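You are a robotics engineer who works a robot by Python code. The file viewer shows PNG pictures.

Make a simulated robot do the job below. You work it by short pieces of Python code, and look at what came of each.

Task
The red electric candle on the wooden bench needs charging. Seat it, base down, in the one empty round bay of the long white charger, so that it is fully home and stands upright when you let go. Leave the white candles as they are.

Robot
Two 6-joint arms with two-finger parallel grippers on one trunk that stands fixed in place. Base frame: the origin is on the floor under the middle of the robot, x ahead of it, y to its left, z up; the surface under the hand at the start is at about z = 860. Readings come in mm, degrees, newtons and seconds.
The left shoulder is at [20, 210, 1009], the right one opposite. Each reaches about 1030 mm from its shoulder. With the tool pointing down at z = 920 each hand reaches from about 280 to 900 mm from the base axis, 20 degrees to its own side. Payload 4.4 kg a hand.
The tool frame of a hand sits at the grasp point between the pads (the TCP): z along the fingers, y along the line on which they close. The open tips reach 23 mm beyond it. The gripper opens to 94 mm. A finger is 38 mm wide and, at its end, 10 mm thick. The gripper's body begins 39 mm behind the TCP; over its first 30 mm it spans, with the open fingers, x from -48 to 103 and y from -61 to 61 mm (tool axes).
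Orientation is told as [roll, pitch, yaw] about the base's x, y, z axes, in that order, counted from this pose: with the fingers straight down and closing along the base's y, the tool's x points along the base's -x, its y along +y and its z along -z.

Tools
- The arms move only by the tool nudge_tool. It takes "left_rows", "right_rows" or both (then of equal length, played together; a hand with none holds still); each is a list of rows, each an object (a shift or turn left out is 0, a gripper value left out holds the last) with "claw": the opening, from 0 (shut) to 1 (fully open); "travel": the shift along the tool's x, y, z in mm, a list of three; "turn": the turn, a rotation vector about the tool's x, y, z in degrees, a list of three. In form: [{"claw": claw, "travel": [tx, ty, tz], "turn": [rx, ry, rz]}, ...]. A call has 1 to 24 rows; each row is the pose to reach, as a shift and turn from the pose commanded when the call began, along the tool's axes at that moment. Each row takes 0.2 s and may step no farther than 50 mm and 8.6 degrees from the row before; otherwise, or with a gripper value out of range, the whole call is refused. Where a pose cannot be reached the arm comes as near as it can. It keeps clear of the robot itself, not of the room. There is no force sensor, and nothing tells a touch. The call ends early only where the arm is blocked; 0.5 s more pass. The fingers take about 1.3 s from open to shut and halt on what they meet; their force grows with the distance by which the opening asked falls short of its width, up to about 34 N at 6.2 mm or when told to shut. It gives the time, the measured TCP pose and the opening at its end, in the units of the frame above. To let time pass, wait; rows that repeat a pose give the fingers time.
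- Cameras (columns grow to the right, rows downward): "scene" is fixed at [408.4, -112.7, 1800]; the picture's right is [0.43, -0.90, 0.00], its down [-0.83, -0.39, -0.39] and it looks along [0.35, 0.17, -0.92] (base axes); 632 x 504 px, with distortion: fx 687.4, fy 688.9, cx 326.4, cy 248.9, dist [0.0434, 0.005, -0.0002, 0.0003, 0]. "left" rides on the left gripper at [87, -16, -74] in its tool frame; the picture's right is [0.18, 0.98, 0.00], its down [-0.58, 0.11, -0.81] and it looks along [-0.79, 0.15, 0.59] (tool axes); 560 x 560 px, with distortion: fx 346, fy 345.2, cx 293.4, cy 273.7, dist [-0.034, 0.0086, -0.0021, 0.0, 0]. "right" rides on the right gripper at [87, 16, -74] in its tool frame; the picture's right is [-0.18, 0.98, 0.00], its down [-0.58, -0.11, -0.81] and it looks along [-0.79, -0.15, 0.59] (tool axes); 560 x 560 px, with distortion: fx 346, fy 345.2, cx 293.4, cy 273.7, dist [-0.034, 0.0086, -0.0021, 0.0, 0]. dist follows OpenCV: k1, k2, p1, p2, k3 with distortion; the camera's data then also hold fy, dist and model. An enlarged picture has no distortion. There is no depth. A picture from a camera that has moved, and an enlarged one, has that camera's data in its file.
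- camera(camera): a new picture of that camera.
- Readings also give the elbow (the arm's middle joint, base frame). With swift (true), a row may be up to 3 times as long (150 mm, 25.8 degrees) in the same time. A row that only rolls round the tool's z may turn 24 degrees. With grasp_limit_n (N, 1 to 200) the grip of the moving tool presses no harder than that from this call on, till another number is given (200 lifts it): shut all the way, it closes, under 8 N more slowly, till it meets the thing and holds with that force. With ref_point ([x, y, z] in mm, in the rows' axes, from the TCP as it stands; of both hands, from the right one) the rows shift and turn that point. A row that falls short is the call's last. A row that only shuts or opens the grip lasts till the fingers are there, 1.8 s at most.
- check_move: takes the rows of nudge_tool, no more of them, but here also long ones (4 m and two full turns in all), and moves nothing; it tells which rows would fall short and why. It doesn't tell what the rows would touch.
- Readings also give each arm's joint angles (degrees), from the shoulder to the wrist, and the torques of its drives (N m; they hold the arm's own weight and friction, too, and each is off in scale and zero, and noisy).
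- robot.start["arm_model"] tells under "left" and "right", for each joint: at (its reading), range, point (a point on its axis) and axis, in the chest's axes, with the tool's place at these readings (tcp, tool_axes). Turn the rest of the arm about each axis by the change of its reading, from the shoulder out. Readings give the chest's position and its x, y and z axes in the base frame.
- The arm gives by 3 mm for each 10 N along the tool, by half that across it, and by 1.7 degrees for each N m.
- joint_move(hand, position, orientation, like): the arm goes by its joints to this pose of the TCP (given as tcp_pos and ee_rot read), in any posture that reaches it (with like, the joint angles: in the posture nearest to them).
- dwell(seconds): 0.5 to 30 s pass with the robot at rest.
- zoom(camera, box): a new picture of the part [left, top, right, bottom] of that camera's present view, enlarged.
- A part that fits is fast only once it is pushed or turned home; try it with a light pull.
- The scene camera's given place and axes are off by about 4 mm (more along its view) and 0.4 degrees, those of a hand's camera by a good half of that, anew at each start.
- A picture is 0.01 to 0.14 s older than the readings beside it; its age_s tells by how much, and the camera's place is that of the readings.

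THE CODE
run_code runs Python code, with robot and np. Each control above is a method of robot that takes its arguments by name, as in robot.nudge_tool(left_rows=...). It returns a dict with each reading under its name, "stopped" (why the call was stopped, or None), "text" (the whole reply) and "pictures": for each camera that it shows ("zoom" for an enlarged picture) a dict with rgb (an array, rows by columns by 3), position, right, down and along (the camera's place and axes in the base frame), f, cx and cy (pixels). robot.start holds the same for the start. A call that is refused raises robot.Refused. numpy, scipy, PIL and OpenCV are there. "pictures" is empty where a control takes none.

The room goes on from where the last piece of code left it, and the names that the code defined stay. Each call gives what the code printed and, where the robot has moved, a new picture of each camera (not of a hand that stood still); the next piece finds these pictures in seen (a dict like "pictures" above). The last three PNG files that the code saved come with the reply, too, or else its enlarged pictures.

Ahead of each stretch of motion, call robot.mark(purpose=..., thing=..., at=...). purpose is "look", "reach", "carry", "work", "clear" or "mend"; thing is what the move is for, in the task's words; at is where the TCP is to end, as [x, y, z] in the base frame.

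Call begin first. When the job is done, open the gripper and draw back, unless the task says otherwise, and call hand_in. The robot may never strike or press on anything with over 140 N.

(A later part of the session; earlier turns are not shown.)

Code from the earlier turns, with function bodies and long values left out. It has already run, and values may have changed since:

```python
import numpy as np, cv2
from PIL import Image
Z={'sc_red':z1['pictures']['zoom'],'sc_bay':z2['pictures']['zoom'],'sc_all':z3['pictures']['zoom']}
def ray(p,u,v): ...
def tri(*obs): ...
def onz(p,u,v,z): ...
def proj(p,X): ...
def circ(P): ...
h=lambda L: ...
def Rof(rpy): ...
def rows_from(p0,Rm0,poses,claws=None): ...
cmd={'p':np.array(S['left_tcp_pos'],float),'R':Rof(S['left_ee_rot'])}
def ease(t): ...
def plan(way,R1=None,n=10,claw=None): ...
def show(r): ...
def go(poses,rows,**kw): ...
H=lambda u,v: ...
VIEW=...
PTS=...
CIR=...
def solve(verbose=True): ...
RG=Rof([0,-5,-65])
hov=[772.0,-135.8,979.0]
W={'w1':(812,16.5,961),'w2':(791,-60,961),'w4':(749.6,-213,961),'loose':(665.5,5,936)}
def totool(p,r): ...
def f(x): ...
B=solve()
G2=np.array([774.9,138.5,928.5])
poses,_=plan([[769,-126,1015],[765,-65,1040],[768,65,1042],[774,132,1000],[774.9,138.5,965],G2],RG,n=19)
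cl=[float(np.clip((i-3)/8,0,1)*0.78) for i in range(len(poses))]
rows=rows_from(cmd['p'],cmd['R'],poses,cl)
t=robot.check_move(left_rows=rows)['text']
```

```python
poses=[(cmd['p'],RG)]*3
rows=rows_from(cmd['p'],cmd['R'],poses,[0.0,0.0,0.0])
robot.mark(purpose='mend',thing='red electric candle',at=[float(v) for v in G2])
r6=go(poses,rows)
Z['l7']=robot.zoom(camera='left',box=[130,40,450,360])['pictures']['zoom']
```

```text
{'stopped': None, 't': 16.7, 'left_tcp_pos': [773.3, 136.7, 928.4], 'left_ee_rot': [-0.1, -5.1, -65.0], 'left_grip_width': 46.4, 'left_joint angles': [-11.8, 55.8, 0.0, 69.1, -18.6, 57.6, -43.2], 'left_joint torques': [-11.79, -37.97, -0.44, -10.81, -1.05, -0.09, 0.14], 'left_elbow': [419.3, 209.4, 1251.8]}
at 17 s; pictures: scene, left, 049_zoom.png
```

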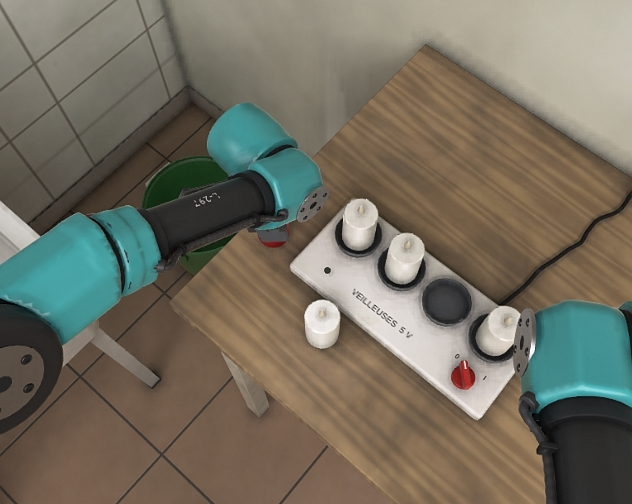

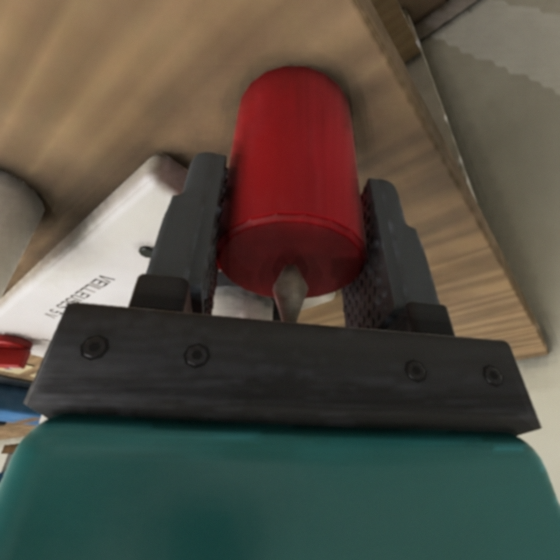

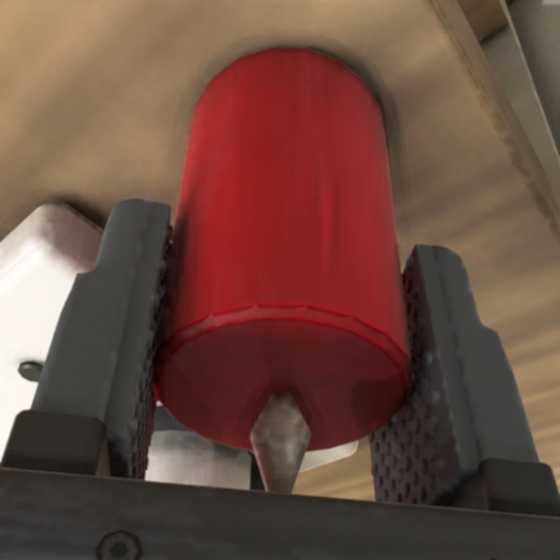

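```python
up=cmd['p']+[0,0,15]
poses,rows=plan([up],RG,n=4)
for r in rows:r['claw']=0.0
robot.mark(purpose='carry',thing='red electric candle',at=[float(v) for v in up])
r7=go(poses,rows)
Z['l8']=robot.zoom(camera='left',box=[130,40,450,360])['pictures']['zoom']
def redmask(im):
    im=im.astype(float);return (im[...,0]>2.0*im[...,1])&(im[...,0]>45)
def ext(im):
    m=redmask(im);ys,xs=np.nonzero(m[:,150:420]);return ys.min(),ys.max(),(xs+150).mean().round(1),ys.mean().round(1),m.sum()
print(ext(Z['l7']['rgb']),ext(Z['l8']['rgb']))
```

```text
{'stopped': None, 't': 17.7, 'left_tcp_pos': [773.5, 137.9, 942.5], 'left_ee_rot': [-0.1, -5.1, -65.0], 'left_grip_width': 46.4, 'left_joint angles': [-12.2, 54.9, 0.0, 68.5, -18.3, 59.0, -43.4], 'left_joint torques': [-12.01, -38.86, -0.37, -11.67, -1.02, -0.07, 0.08], 'left_elbow': [420.1, 208.6, 1259.6]}
(np.int64(48), np.int64(449), np.float64(285.7), np.float64(255.3), np.int64(78647)) (np.int64(48), np.int64(449), np.float64(284.9), np.float64(252.3), np.int64(76893))
at 18 s; pictures: scene, left, 052_zoom.png
```

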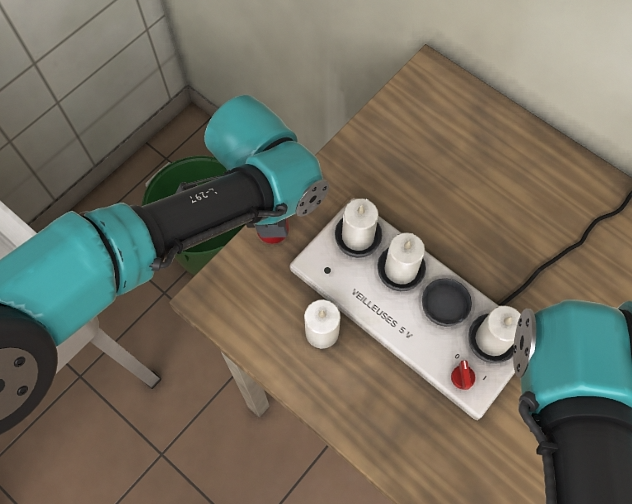

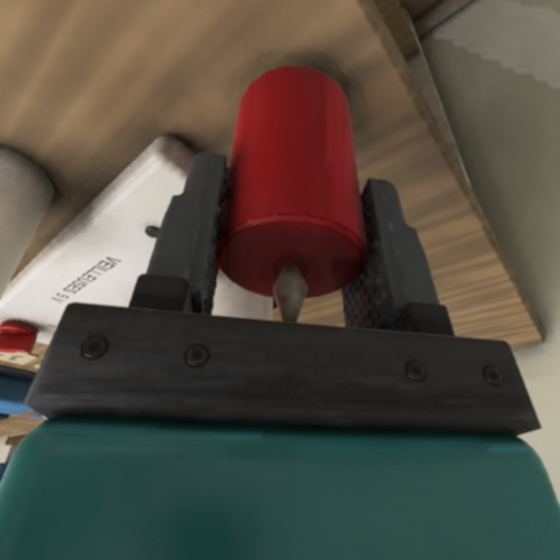

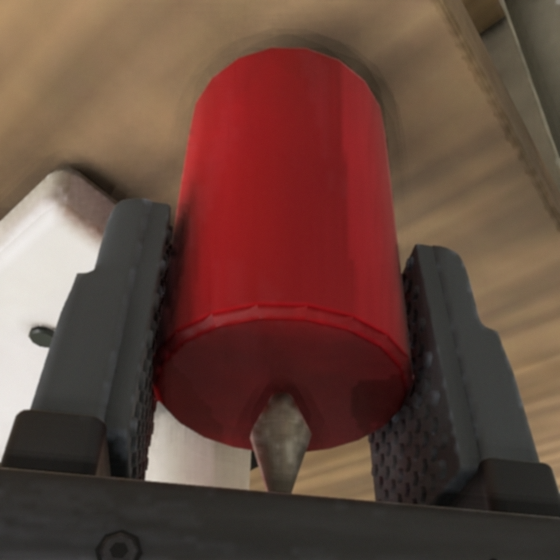

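```python
def relcirc(p,pts,rad):
    z=p['position'][2]-100
    P=np.array([onz(p,u,v,z) for u,v in pts])[:,:2]-p['position'][:2]
    A=np.c_[2*P,np.ones(len(P))];s=np.linalg.lstsq(A,(P**2).sum(1),rcond=None)[0];c=s[:2];r=np.sqrt(s[2]+c@c)
    return np.r_[c,-100]*rad/r
bay_rel=relcirc(Z['l5b'],CIR['rim'][-1][1],34.7)
base_rel=relcirc(Z['l8'],[(192,112),(203,88),(224,66),(253,52),(286,48),(320,53),(349,69),(372,93),(383,120)],23.8)
top_rel=relcirc(Z['l8'],[(156,366),(175,333),(212,314),(257,305),(305,304),(349,314),(386,333),(408,360),(412,384)],23.8)
print(bay_rel.round(1),base_rel.round(1),top_rel.round(1))
print('cmd for centring',np.array(hov)[:2]+bay_rel[:2]-top_rel[:2], 'cmd z with base at rim',hov[2]+bay_rel[2]-(top_rel[2]-71.7))
hov2=[773.0,-135.4,974.0]
poses,rows=plan([[774,134,990],[755,65,1043],[734,-45,1050],[755,-124,1030],[772,-135,996],hov2],RG,n=22)
for r in rows:r['claw']=0.0
for p,_ in poses:
    print(p.round(0),'base',round(p[2]-65),{k:round(np.hypot(p[0]-v[0],p[1]-v[1])-47.6) for k,v in W.items()})
t=robot.check_move(left_rows=rows)['text'];print(t)
if 'every row' in t:
    robot.mark(purpose='carry',thing='red electric candle',at=hov2)
    r8=go(poses,rows)
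    Z['l9']=robot.zoom(camera='left',box=[130,40,450,360])['pictures']['zoom']
    Z['l9b']=robot.zoom(camera='left',box=[205,0,390,185])['pictures']['zoom']
    print(ext(Z['l9']['rgb']))
```

```text
[  53.7  -76.9 -150.3] [  51.7  -75.3 -130.1] [ 53.3 -76.9 -61.5]
cmd for centring [ 772.39506212 -135.77817943] cmd z with base at rim 961.921823879008
[775. 138. 946.] base 881 {'w1': 80, 'w2': 152, 'w4': 305, 'loose': 125}
[775. 138. 952.] base 887 {'w1': 80, 'w2': 151, 'w4': 305, 'loose': 125}
[775. 138. 963.] base 898 {'w1': 79, 'w2': 151, 'w4': 304, 'loose': 124}
[774. 136. 977.] base 912 {'w1': 78, 'w2': 149, 'w4': 303, 'loose': 123}
[774. 134. 991.] base 926 {'w1': 76, 'w2': 147, 'w4': 300, 'loose': 121}
[ 772.  125. 1007.] base 942 {'w1': 69, 'w2': 139, 'w4': 292, 'loose': 113}
[ 767.  108. 1023.] base 958 {'w1': 55, 'w2': 122, 'w4': 274, 'loose': 97}
[ 760.   84. 1037.] base 972 {'w1': 38, 'w2': 100, 'w4': 250, 'loose': 76}
[ 754.   60. 1044.] base 979 {'w1': 25, 'w2': 78, 'w4': 226, 'loose': 57}
[ 747.   34. 1046.] base 981 {'w1': 20, 'w2': 56, 'w4': 200, 'loose': 39}
[ 741.    6. 1048.] base 983 {'w1': 25, 'w2': 36, 'w4': 172, 'loose': 27}
[ 736.  -22. 1050.] base 985 {'w1': 38, 'w2': 19, 'w4': 144, 'loose': 28}
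[ 734.  -49. 1050.] base 985 {'w1': 54, 'w2': 10, 'w4': 117, 'loose': 40}
[ 738.  -78. 1047.] base 982 {'w1': 72, 'w2': 8, 'w4': 88, 'loose': 62}
[ 745. -104. 1040.] base 975 {'w1': 90, 'w2': 16, 'w4': 62, 'loose': 87}
[ 753. -121. 1032.] base 967 {'w1': 102, 'w2': 24, 'w4': 45, 'loose': 106}
[ 761. -129. 1021.] base 956 {'w1': 107, 'w2': 28, 'w4': 37, 'loose': 117}
[ 770. -134. 1005.] base 940 {'w1': 109, 'w2': 29, 'w4': 34, 'loose': 126}
[ 772. -135.  992.] base 927 {'w1': 109, 'w2': 30, 'w4': 34, 'loose': 129}
[ 773. -135.  982.] base 917 {'w1': 109, 'w2': 30, 'w4': 33, 'loose': 129}
[ 773. -135.  976.] base 911 {'w1': 109, 'w2': 30, 'w4': 33, 'loose': 129}
[ 773. -135.  974.] base 909 {'w1': 109, 'w2': 30, 'w4': 33, 'loose': 129}
every row is in reach
{'stopped': None, 't': 22.4, 'left_tcp_pos': [773.5, -136.4, 976.0], 'left_ee_rot': [-0.1, -5.1, -65.0], 'left_grip_width': 46.4, 'left_joint angles': [-30.5, 73.1, 0.0, 37.9, -14.9, 75.6, -30.3], 'left_joint torques': [-12.08, -43.11, -0.46, -11.92, -1.33, -0.19, 0.12], 'left_elbow': [418.3, 21.6, 1180.3]}
(np.int64(48), np.int64(449), np.float64(288.9), np.float64(243.0), np.int64(71899))
at 22 s; pictures: scene, left, 056_zoom.png, 057_zoom.png
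```

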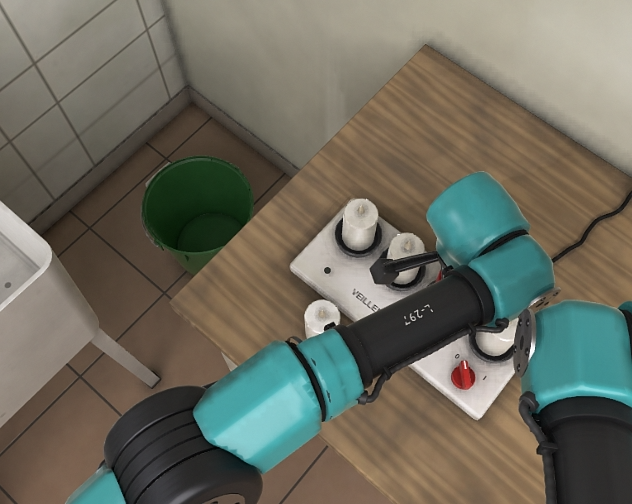

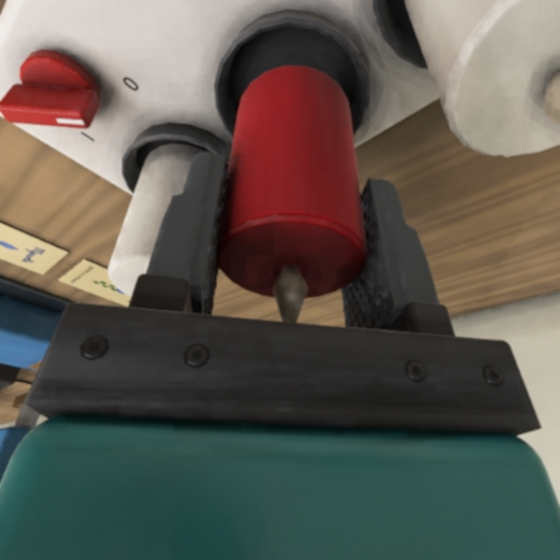

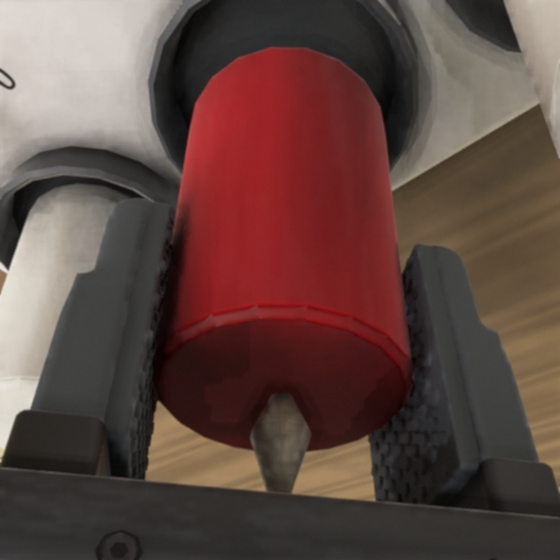

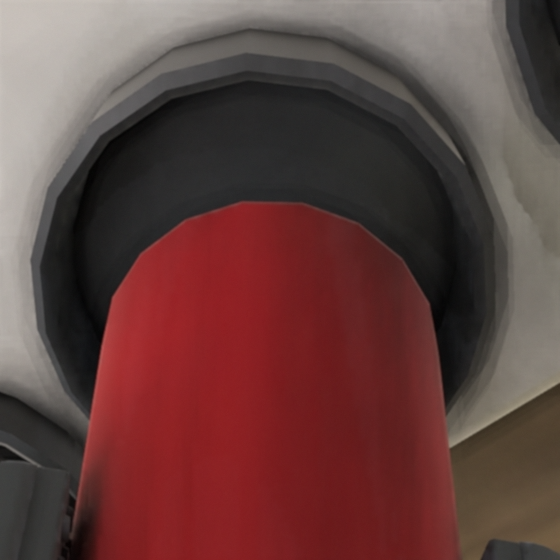

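```python
rim9=[(31,259),(49,187),(95,121),(163,73),(247,53),(334,63),(409,103),(463,163),(491,236),(493,312),(474,378),(37,329),(63,391)]
base9=[(112,298),(141,253),(188,218),(245,201),(303,203),(359,223),(403,258),(430,303)]
a=relcirc(Z['l9b'],rim9,34.7);b=relcirc(Z['l9b'],base9,23.8)
print('rim',a.round(1),'base',b.round(1),'diff',(a-b).round(1))
print(Z['l9b']['position'],Z['l5b']['position'])
```

```text
rim [  51.4  -77.1 -145.5] base [  51.5  -75.  -130. ] diff [ -0.1  -2.2 -15.5]
[ 719.4  -61.1 1040. ] [ 717.8  -59.9 1045.5]
at 22 s; pictures: none, as the robot has not moved
```

```python
seat=[771.9,-136.0,950.5]
poses,rows=plan([[772.0,-136.0,964],seat],RG,n=7)
for r in rows:r['claw']=0.0
robot.mark(purpose='carry',thing='red electric candle',at=seat)
r9=go(poses,rows)
Z['l10']=robot.zoom(camera='left',box=[130,40,450,360])['pictures']['zoom']
Z['l10b']=robot.zoom(camera='left',box=[195,10,400,215])['pictures']['zoom']
print(ext(Z['l10']['rgb']),Z['l10b']['position'])
im=(Z['l10b']['rgb'].astype(np.float32)/255)**0.6
Image.fromarray((im*255).astype(np.uint8)).resize((1120,1120),Image.LANCZOS).save('l10b.png')
```

```text
{'stopped': None, 't': 24.0, 'left_tcp_pos': [771.5, -137.7, 954.1], 'left_ee_rot': [0.1, -5.1, -65.0], 'left_grip_width': 46.4, 'left_joint angles': [-30.1, 73.0, 0.0, 41.2, -15.2, 72.4, -29.8], 'left_joint torques': [-8.92, -37.4, -0.44, -9.25, -0.81, -0.12, 0.13], 'left_elbow': [418.3, 25.0, 1176.8]}
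(np.int64(33), np.int64(449), np.float64(288.2), np.float64(244.2), np.int64(71388)) [ 717.9  -60.3 1019.6]
at 24 s; pictures: scene, left, l10b.png
```

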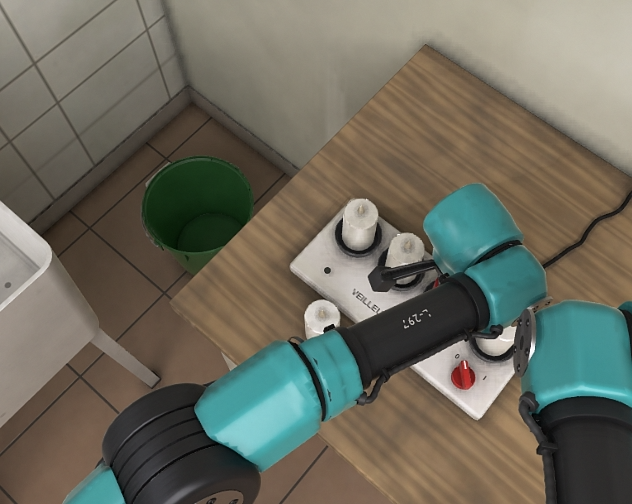

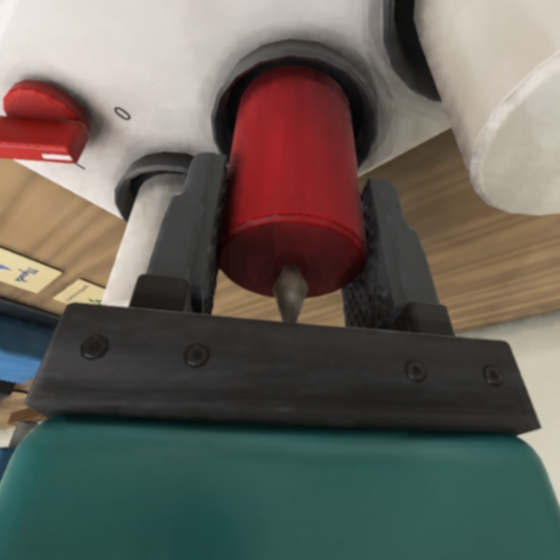

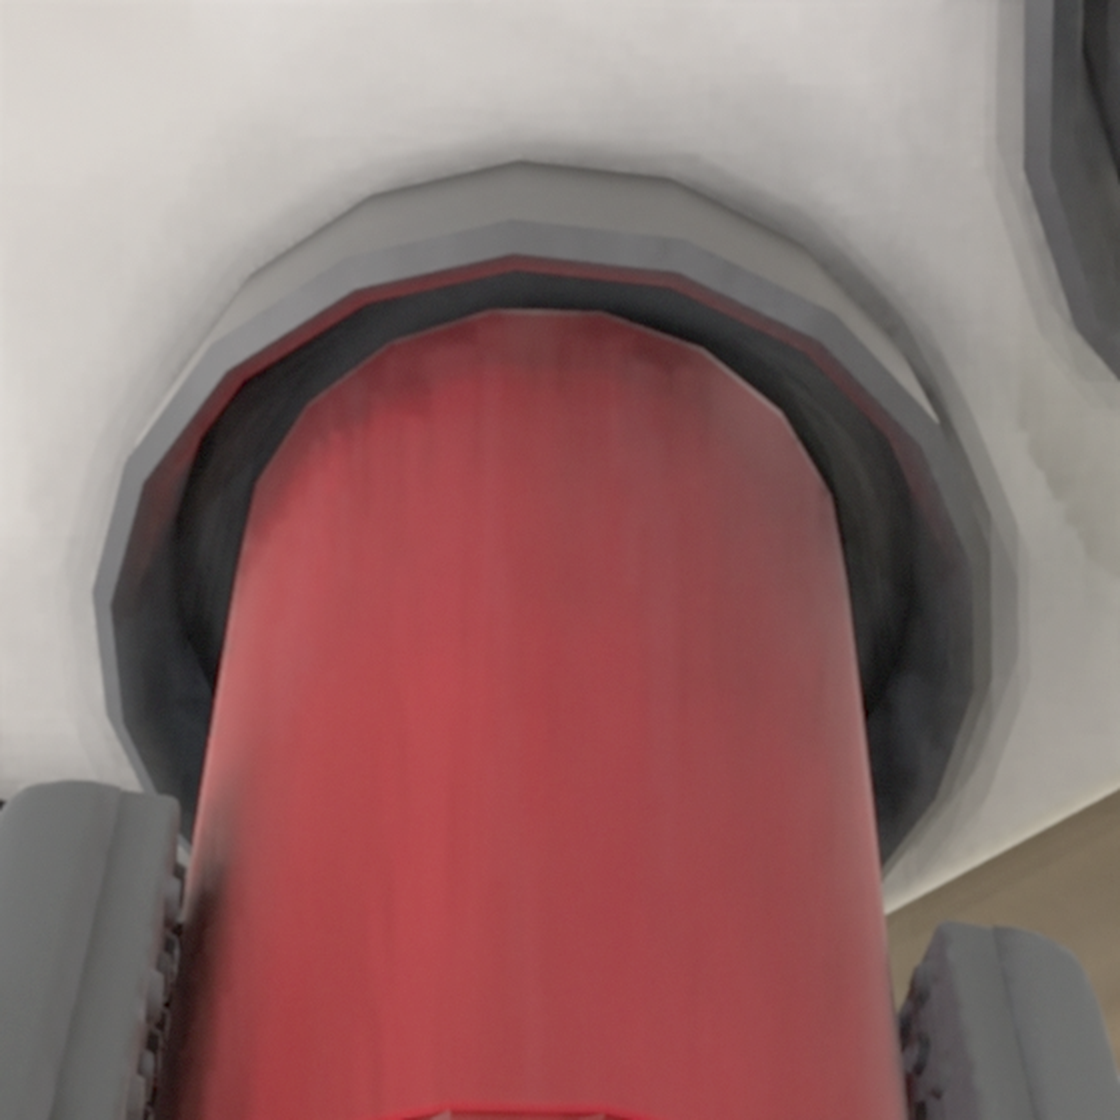

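```python
p0=cmd['p'].copy();rel=p0+[0,0,3.0]
end=[670,10,1110]
cmd['p']=rel
pp,_=plan([rel+[0,0,30],rel+[-3,1,62],[740,-100,1070],end],RG,n=14)
cmd['p']=p0
poses=[(rel,RG),(rel,RG)]+pp
cl=[0.0,0.74]+[0.74 if p[2]<1020 else 1.0 for p,_ in pp]
rows=rows_from(p0,RG,poses,cl)
for (p,_),c in zip(poses,cl): print(np.round(p),c)
t=robot.check_move(left_rows=rows)['text'];print(t)
if 'every row' in t:
    robot.mark(purpose='clear',thing='red electric candle',at=end)
    r10=go(poses,rows)
    Z['f_bay']=robot.zoom(camera='scene',box=[380,220,530,370])['pictures']['zoom']
    Z['f_all']=robot.zoom(camera='scene',box=[260,170,540,440])['pictures']['zoom']
    Z['f_r']=robot.zoom(camera='right',box=[350,40,560,250])['pictures']['zoom']
```

```text
[ 772. -136.  954.] 0.0
[ 772. -136.  954.] 0.74
[ 772. -136.  957.] 0.74
[ 772. -136.  967.] 0.74
[ 772. -136.  983.] 0.74
[ 770. -136. 1005.] 0.74
[ 766. -132. 1028.] 1.0
[ 754. -118. 1052.] 1.0
[ 739.  -99. 1071.] 1.0
[ 725.  -80. 1084.] 1.0
[ 711.  -59. 1095.] 1.0
[ 698.  -38. 1103.] 1.0
[ 687.  -18. 1107.] 1.0
[ 678.   -3. 1109.] 1.0
[ 672.    7. 1110.] 1.0
[ 670.   10. 1110.] 1.0
every row is in reach
{'stopped': None, 't': 27.9, 'left_tcp_pos': [668.6, 9.3, 1111.0], 'left_ee_rot': [0.1, -5.1, -65.0], 'left_grip_width': 93.9, 'left_joint angles': [-28.4, 41.3, 0.0, 77.6, -15.9, 67.3, -30.0], 'left_joint torques': [-9.69, -30.87, -0.29, -11.69, -1.1, -0.05, 0.17], 'left_elbow': [319.9, 168.5, 1367.2]}
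at 28 s; pictures: scene, left, 065_zoom.png, 066_zoom.png, 067_zoom.png
```

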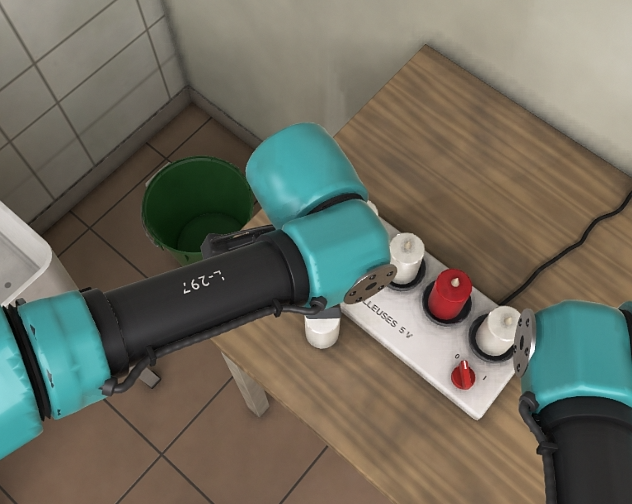

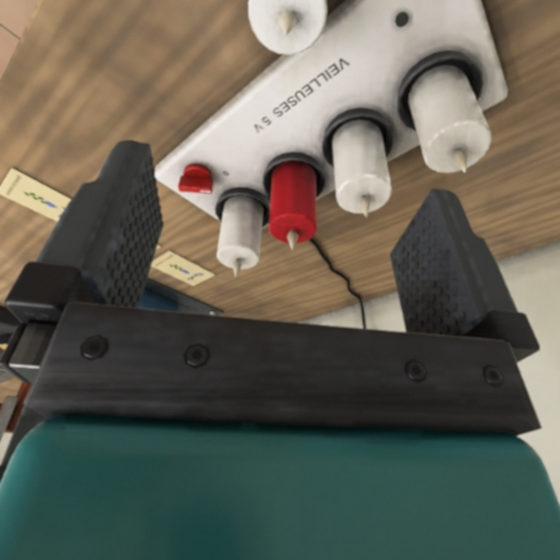

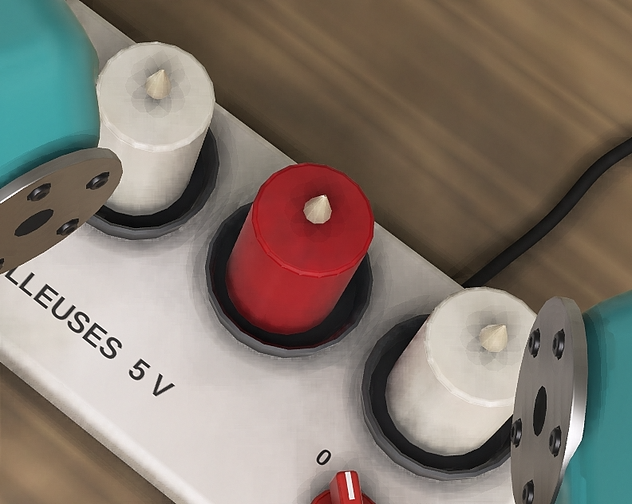

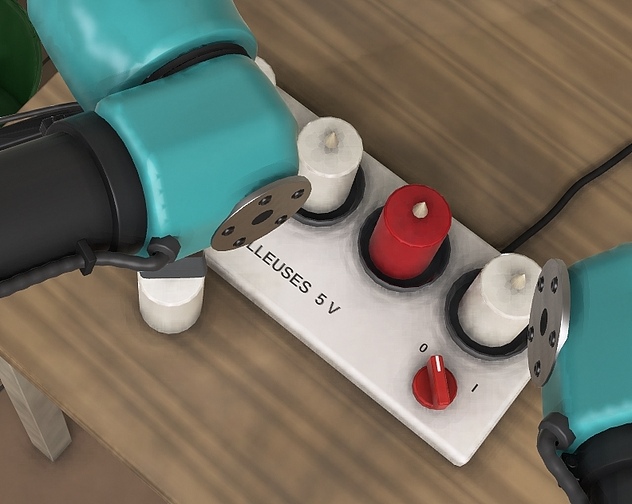

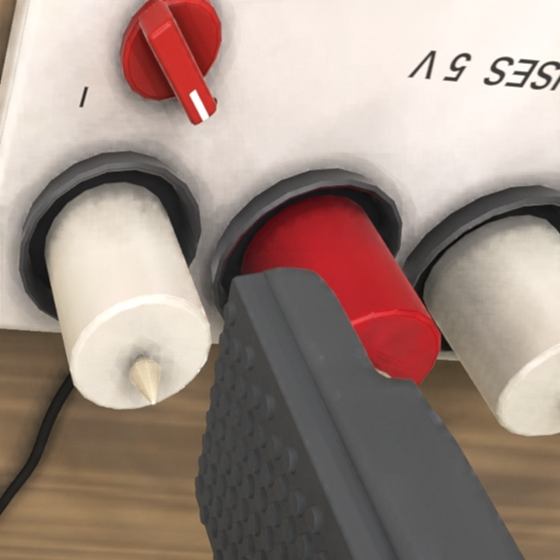

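```python
Cb=B['C']['sc_bay'];L=seen['left']
for n,a,b in (('w2',(163,70),(366,217)),('red',(324,196),(293,250)),('w4',(499,325),(236,277))):
    print(n,tri((Cb,*a),(L,*b)),onz(Cb,*a,986.3).round(1))
print('bay',B['rim'].round(1))
```

```text
w2 (array([791.4, -60.1, 986.4]), [0.1, 0.1]) [791.4 -60.1 986.3]
red (array([ 769.9, -135. ,  986.5]), [0.5, 0.5]) [ 769.4 -135.2  986.3]
w4 (array([ 749.4, -211.8,  987.6]), [0.3, 0.3]) [ 749.6 -212.   986.3]
bay [ 770.7 -136.5  896.1   34.7]
at 28 s; pictures: none, as the robot has not moved
```

Request:
hand_in()

```text
Handed in.
```

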